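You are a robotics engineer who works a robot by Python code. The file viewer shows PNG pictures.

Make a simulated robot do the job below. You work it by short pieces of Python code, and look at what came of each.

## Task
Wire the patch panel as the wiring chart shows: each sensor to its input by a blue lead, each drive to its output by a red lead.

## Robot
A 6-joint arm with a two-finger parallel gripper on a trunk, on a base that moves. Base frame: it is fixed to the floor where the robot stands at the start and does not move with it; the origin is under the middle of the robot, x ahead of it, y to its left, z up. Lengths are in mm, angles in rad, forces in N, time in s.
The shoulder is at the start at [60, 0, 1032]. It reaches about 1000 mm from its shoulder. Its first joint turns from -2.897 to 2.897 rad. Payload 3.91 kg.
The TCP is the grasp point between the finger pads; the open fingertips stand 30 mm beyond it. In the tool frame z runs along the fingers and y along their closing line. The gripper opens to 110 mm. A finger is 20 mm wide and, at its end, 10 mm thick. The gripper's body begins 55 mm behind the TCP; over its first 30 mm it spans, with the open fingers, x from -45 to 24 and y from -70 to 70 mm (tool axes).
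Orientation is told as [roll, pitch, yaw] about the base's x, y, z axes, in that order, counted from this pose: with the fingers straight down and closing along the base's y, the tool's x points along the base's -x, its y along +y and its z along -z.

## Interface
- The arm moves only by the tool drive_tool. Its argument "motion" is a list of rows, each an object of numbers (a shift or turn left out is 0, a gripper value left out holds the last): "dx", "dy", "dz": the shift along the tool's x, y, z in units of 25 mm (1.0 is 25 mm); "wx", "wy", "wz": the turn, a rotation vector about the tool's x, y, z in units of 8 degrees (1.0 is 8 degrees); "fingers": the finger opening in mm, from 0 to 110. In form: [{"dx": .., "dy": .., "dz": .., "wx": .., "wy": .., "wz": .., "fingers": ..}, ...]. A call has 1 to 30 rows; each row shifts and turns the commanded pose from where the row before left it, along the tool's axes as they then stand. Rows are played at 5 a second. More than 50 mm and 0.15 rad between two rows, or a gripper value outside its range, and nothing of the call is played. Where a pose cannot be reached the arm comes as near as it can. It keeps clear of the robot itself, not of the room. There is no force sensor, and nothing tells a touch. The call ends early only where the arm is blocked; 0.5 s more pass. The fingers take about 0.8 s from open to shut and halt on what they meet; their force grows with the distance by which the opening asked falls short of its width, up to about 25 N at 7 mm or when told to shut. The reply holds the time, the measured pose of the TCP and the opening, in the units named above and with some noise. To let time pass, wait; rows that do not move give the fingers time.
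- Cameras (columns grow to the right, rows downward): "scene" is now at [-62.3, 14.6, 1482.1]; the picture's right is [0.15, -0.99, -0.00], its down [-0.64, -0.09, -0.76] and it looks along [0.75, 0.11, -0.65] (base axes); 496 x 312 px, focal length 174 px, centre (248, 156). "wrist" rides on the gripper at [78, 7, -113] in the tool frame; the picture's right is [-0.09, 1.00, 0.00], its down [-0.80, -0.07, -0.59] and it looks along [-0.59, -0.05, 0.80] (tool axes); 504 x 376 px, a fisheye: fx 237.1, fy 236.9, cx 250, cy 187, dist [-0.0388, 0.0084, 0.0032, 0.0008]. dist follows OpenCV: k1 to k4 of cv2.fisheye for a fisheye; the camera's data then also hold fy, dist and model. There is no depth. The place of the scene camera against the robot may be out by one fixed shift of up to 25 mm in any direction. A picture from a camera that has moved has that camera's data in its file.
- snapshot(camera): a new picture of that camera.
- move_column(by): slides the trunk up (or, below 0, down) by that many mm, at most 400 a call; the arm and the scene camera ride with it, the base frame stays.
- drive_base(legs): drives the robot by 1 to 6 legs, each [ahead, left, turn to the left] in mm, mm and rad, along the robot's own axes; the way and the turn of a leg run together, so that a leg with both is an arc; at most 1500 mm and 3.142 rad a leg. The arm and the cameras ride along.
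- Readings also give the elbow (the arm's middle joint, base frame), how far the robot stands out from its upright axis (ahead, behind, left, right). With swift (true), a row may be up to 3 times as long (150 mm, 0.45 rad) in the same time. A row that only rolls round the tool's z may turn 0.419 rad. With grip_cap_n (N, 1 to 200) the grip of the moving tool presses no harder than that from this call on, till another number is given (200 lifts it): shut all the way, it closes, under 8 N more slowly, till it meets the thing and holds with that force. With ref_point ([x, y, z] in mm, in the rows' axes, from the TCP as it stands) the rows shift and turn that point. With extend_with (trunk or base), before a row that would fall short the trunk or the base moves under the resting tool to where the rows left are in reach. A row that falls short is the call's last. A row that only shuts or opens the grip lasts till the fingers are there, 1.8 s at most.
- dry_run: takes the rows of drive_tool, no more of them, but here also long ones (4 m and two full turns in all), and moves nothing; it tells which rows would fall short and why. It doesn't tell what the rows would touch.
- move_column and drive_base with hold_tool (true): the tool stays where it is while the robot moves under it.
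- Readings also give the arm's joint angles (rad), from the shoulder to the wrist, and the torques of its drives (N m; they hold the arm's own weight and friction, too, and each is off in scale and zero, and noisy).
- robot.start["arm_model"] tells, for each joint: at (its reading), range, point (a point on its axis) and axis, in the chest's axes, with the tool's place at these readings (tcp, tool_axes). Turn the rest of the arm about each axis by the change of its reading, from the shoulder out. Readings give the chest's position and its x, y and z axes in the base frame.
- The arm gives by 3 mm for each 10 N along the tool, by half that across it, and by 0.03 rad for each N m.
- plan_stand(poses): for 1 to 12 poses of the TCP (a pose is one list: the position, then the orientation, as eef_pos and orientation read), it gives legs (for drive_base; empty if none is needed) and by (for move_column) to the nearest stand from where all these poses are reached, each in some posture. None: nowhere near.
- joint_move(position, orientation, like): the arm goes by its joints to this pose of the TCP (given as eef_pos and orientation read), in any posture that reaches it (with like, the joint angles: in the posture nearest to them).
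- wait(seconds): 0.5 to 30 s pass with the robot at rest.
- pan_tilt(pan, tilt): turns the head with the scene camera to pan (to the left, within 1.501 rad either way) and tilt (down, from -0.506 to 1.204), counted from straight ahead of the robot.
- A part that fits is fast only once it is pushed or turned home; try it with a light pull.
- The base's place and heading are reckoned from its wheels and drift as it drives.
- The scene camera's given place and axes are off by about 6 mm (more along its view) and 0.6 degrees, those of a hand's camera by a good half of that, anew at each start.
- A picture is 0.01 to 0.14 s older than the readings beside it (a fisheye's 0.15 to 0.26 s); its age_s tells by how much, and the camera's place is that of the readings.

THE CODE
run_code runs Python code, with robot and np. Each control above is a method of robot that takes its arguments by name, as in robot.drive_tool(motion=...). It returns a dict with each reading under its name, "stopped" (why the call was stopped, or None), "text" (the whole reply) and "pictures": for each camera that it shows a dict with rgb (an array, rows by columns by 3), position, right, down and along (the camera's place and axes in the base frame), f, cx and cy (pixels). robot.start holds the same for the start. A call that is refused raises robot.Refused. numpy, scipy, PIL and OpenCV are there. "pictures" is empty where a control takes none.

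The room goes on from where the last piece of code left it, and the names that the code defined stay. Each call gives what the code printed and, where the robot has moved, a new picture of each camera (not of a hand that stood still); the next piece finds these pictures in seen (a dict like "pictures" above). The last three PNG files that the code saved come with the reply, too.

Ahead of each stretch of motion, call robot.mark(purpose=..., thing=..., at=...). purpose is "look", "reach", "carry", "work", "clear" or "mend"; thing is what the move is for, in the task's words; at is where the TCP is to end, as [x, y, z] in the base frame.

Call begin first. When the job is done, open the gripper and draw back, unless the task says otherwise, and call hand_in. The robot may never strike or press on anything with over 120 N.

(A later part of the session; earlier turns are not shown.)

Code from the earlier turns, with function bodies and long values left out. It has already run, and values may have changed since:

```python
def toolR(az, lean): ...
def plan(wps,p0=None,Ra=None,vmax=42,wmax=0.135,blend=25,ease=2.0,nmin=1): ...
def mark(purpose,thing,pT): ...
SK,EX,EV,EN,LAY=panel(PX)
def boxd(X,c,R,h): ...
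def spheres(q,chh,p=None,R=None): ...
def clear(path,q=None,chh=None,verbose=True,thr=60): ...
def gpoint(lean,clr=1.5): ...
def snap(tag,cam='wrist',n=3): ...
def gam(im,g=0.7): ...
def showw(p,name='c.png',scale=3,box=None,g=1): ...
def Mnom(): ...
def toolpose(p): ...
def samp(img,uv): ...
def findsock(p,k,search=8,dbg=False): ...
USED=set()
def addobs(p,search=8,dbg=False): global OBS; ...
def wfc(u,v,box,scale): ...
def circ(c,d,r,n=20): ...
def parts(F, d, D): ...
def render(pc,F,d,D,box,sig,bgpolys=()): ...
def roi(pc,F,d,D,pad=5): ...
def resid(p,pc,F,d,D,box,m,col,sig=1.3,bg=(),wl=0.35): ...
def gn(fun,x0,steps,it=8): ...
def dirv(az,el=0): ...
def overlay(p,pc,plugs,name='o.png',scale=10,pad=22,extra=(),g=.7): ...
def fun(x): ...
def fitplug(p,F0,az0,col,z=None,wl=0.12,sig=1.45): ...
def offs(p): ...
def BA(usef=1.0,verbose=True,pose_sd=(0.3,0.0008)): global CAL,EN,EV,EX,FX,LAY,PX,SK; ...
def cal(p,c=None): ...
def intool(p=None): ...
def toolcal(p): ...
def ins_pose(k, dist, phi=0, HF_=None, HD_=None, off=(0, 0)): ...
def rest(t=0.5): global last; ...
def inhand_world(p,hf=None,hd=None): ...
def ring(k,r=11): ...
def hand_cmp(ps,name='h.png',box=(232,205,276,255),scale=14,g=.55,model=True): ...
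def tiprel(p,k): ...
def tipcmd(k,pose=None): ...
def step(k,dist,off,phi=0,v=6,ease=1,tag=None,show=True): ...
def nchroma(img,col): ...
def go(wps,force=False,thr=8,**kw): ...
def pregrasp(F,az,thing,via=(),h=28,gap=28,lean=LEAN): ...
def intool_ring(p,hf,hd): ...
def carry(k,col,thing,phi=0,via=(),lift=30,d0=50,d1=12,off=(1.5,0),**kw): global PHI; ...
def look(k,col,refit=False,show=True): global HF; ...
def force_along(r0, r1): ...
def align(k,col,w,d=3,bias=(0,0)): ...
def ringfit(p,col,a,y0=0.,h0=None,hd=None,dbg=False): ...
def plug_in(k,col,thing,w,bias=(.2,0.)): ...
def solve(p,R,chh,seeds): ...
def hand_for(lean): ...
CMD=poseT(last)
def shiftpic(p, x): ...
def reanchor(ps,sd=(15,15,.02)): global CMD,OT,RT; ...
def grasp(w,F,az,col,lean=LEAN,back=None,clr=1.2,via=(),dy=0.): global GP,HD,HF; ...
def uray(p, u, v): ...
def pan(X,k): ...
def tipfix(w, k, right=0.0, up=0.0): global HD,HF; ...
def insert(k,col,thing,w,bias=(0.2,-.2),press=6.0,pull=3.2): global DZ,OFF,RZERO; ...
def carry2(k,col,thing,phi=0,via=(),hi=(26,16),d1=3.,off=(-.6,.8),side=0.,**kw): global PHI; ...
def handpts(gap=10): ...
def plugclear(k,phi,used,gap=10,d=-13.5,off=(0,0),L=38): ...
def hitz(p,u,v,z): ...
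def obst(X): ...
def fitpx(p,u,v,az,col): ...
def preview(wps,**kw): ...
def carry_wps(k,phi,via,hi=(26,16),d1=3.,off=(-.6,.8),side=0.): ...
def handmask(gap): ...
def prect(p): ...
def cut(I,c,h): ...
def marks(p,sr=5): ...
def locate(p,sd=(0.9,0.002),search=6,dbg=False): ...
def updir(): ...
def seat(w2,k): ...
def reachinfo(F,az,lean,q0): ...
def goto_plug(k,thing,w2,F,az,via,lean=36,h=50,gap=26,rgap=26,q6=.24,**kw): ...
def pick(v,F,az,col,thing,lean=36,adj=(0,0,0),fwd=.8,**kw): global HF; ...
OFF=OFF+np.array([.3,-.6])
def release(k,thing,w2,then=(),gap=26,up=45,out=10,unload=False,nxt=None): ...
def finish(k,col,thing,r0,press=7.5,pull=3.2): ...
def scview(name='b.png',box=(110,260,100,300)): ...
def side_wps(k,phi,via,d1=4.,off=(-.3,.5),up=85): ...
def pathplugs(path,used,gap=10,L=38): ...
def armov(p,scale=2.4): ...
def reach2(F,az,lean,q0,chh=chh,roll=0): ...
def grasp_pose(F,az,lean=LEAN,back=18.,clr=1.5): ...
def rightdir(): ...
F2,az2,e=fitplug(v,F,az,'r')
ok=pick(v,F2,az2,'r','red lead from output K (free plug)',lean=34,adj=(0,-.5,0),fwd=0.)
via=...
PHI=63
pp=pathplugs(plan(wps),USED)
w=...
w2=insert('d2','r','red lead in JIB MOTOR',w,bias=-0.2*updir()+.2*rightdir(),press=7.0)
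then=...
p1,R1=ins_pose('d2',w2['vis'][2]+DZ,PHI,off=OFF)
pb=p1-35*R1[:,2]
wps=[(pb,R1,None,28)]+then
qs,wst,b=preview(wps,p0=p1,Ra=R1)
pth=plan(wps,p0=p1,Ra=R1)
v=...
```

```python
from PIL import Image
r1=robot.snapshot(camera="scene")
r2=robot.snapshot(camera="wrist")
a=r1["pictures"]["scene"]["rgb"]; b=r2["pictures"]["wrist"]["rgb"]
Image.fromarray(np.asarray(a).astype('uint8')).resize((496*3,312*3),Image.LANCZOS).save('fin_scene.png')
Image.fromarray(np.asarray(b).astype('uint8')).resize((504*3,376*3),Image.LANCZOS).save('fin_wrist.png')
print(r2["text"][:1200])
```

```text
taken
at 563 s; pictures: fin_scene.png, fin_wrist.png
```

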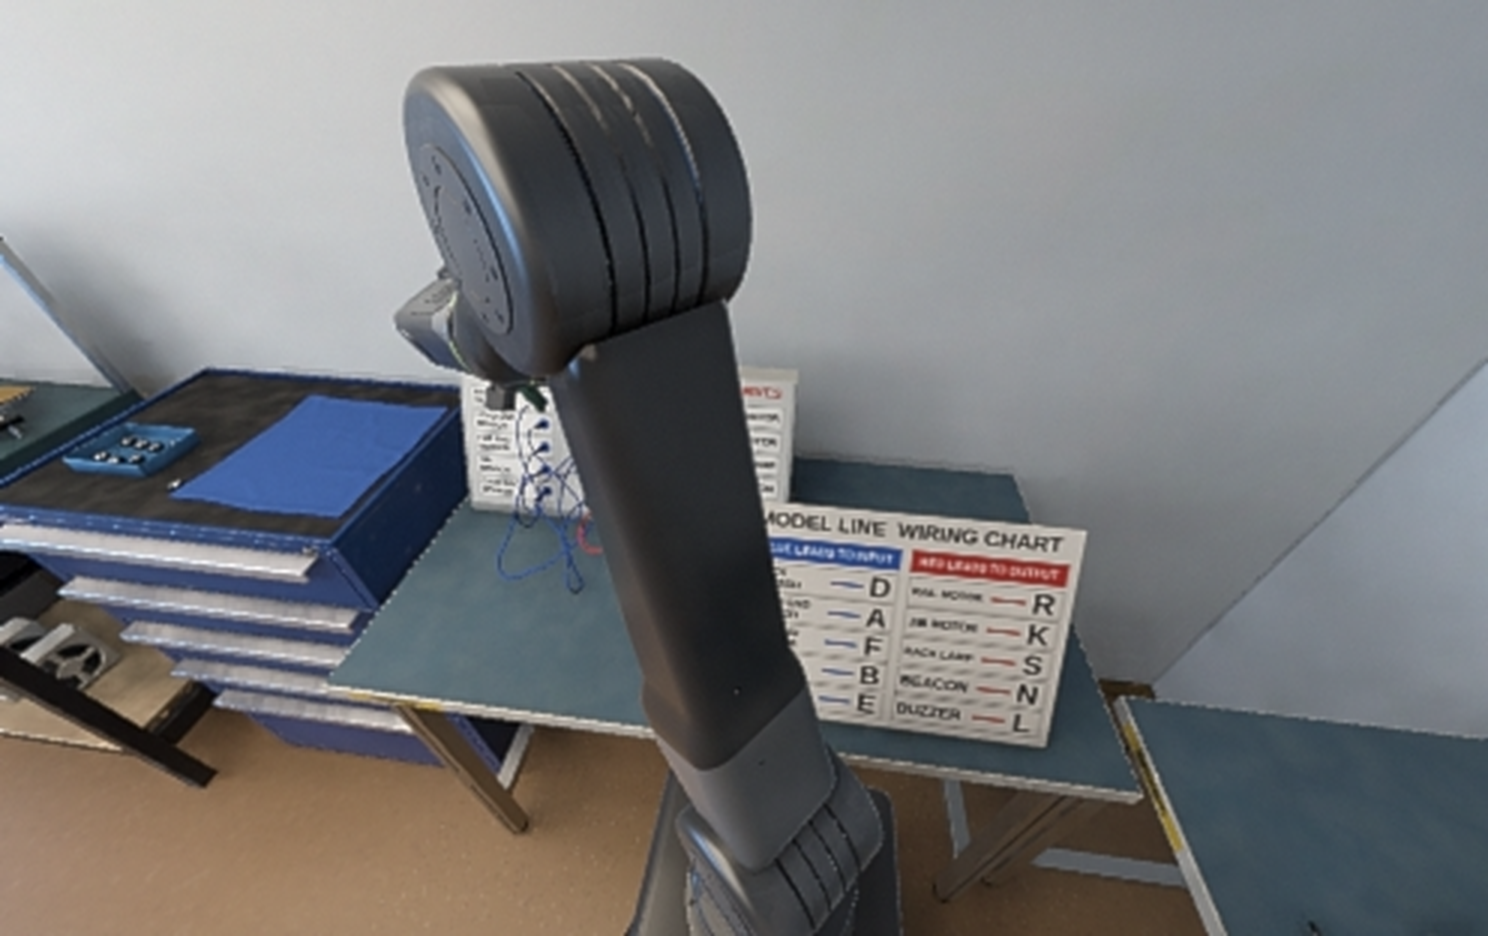

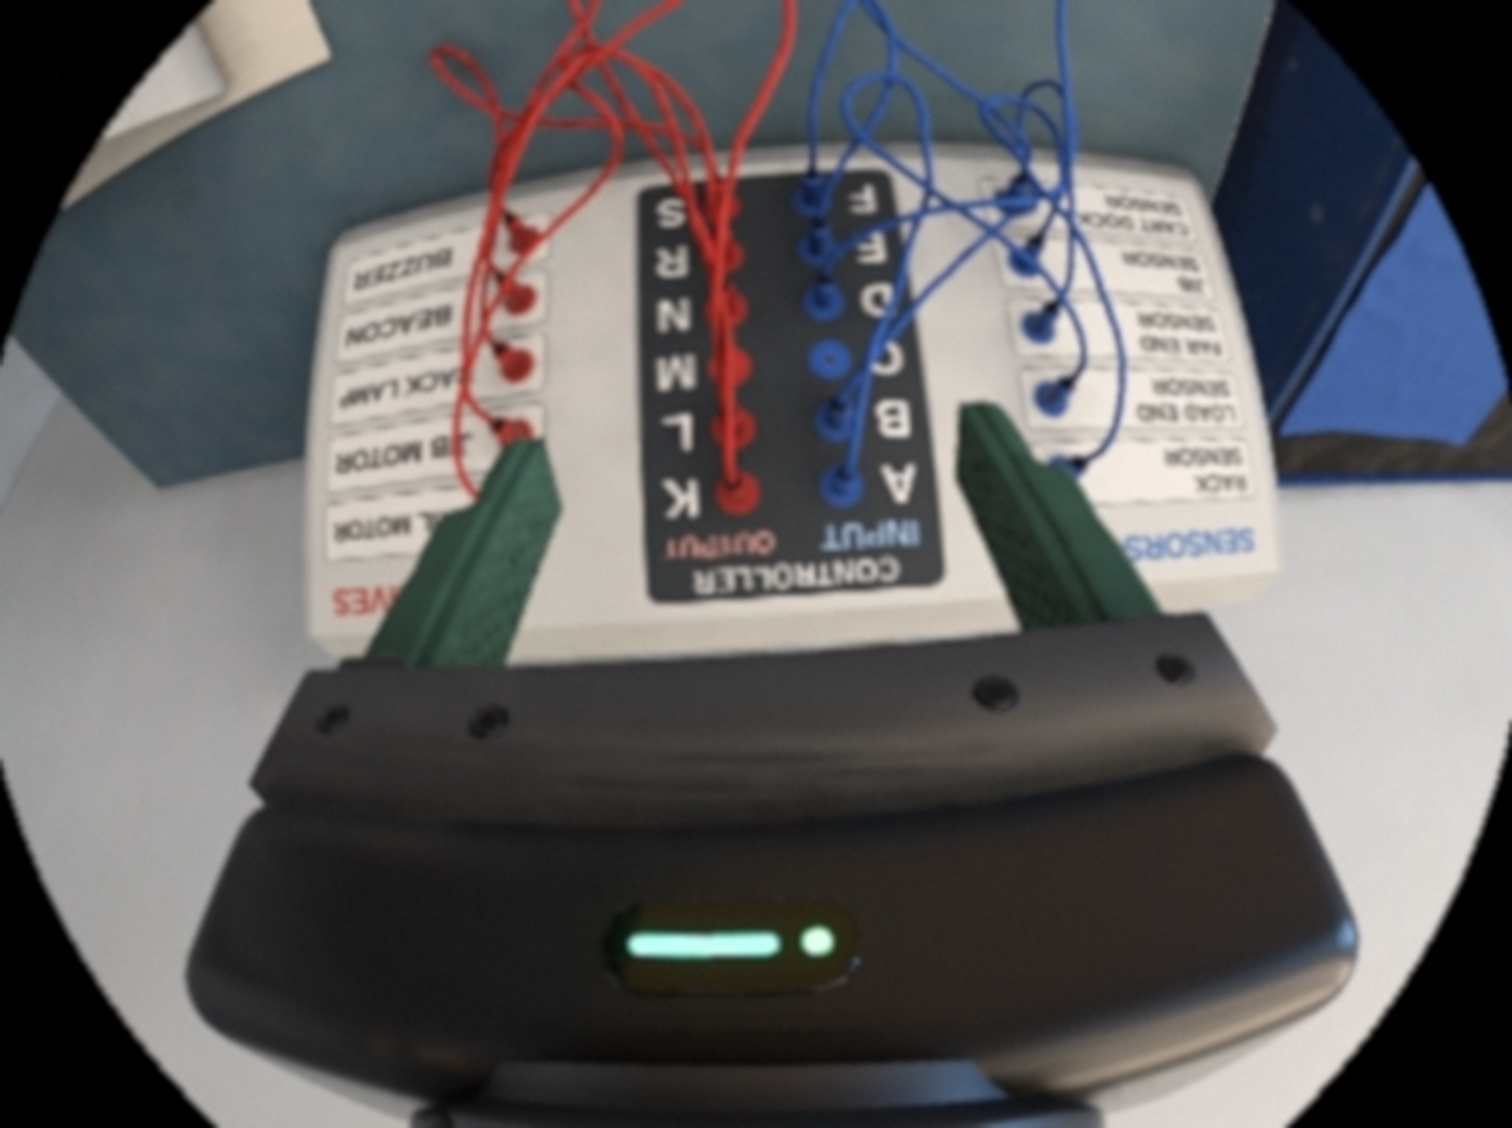

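Request:
hand_in()

```text
Handed in.
```

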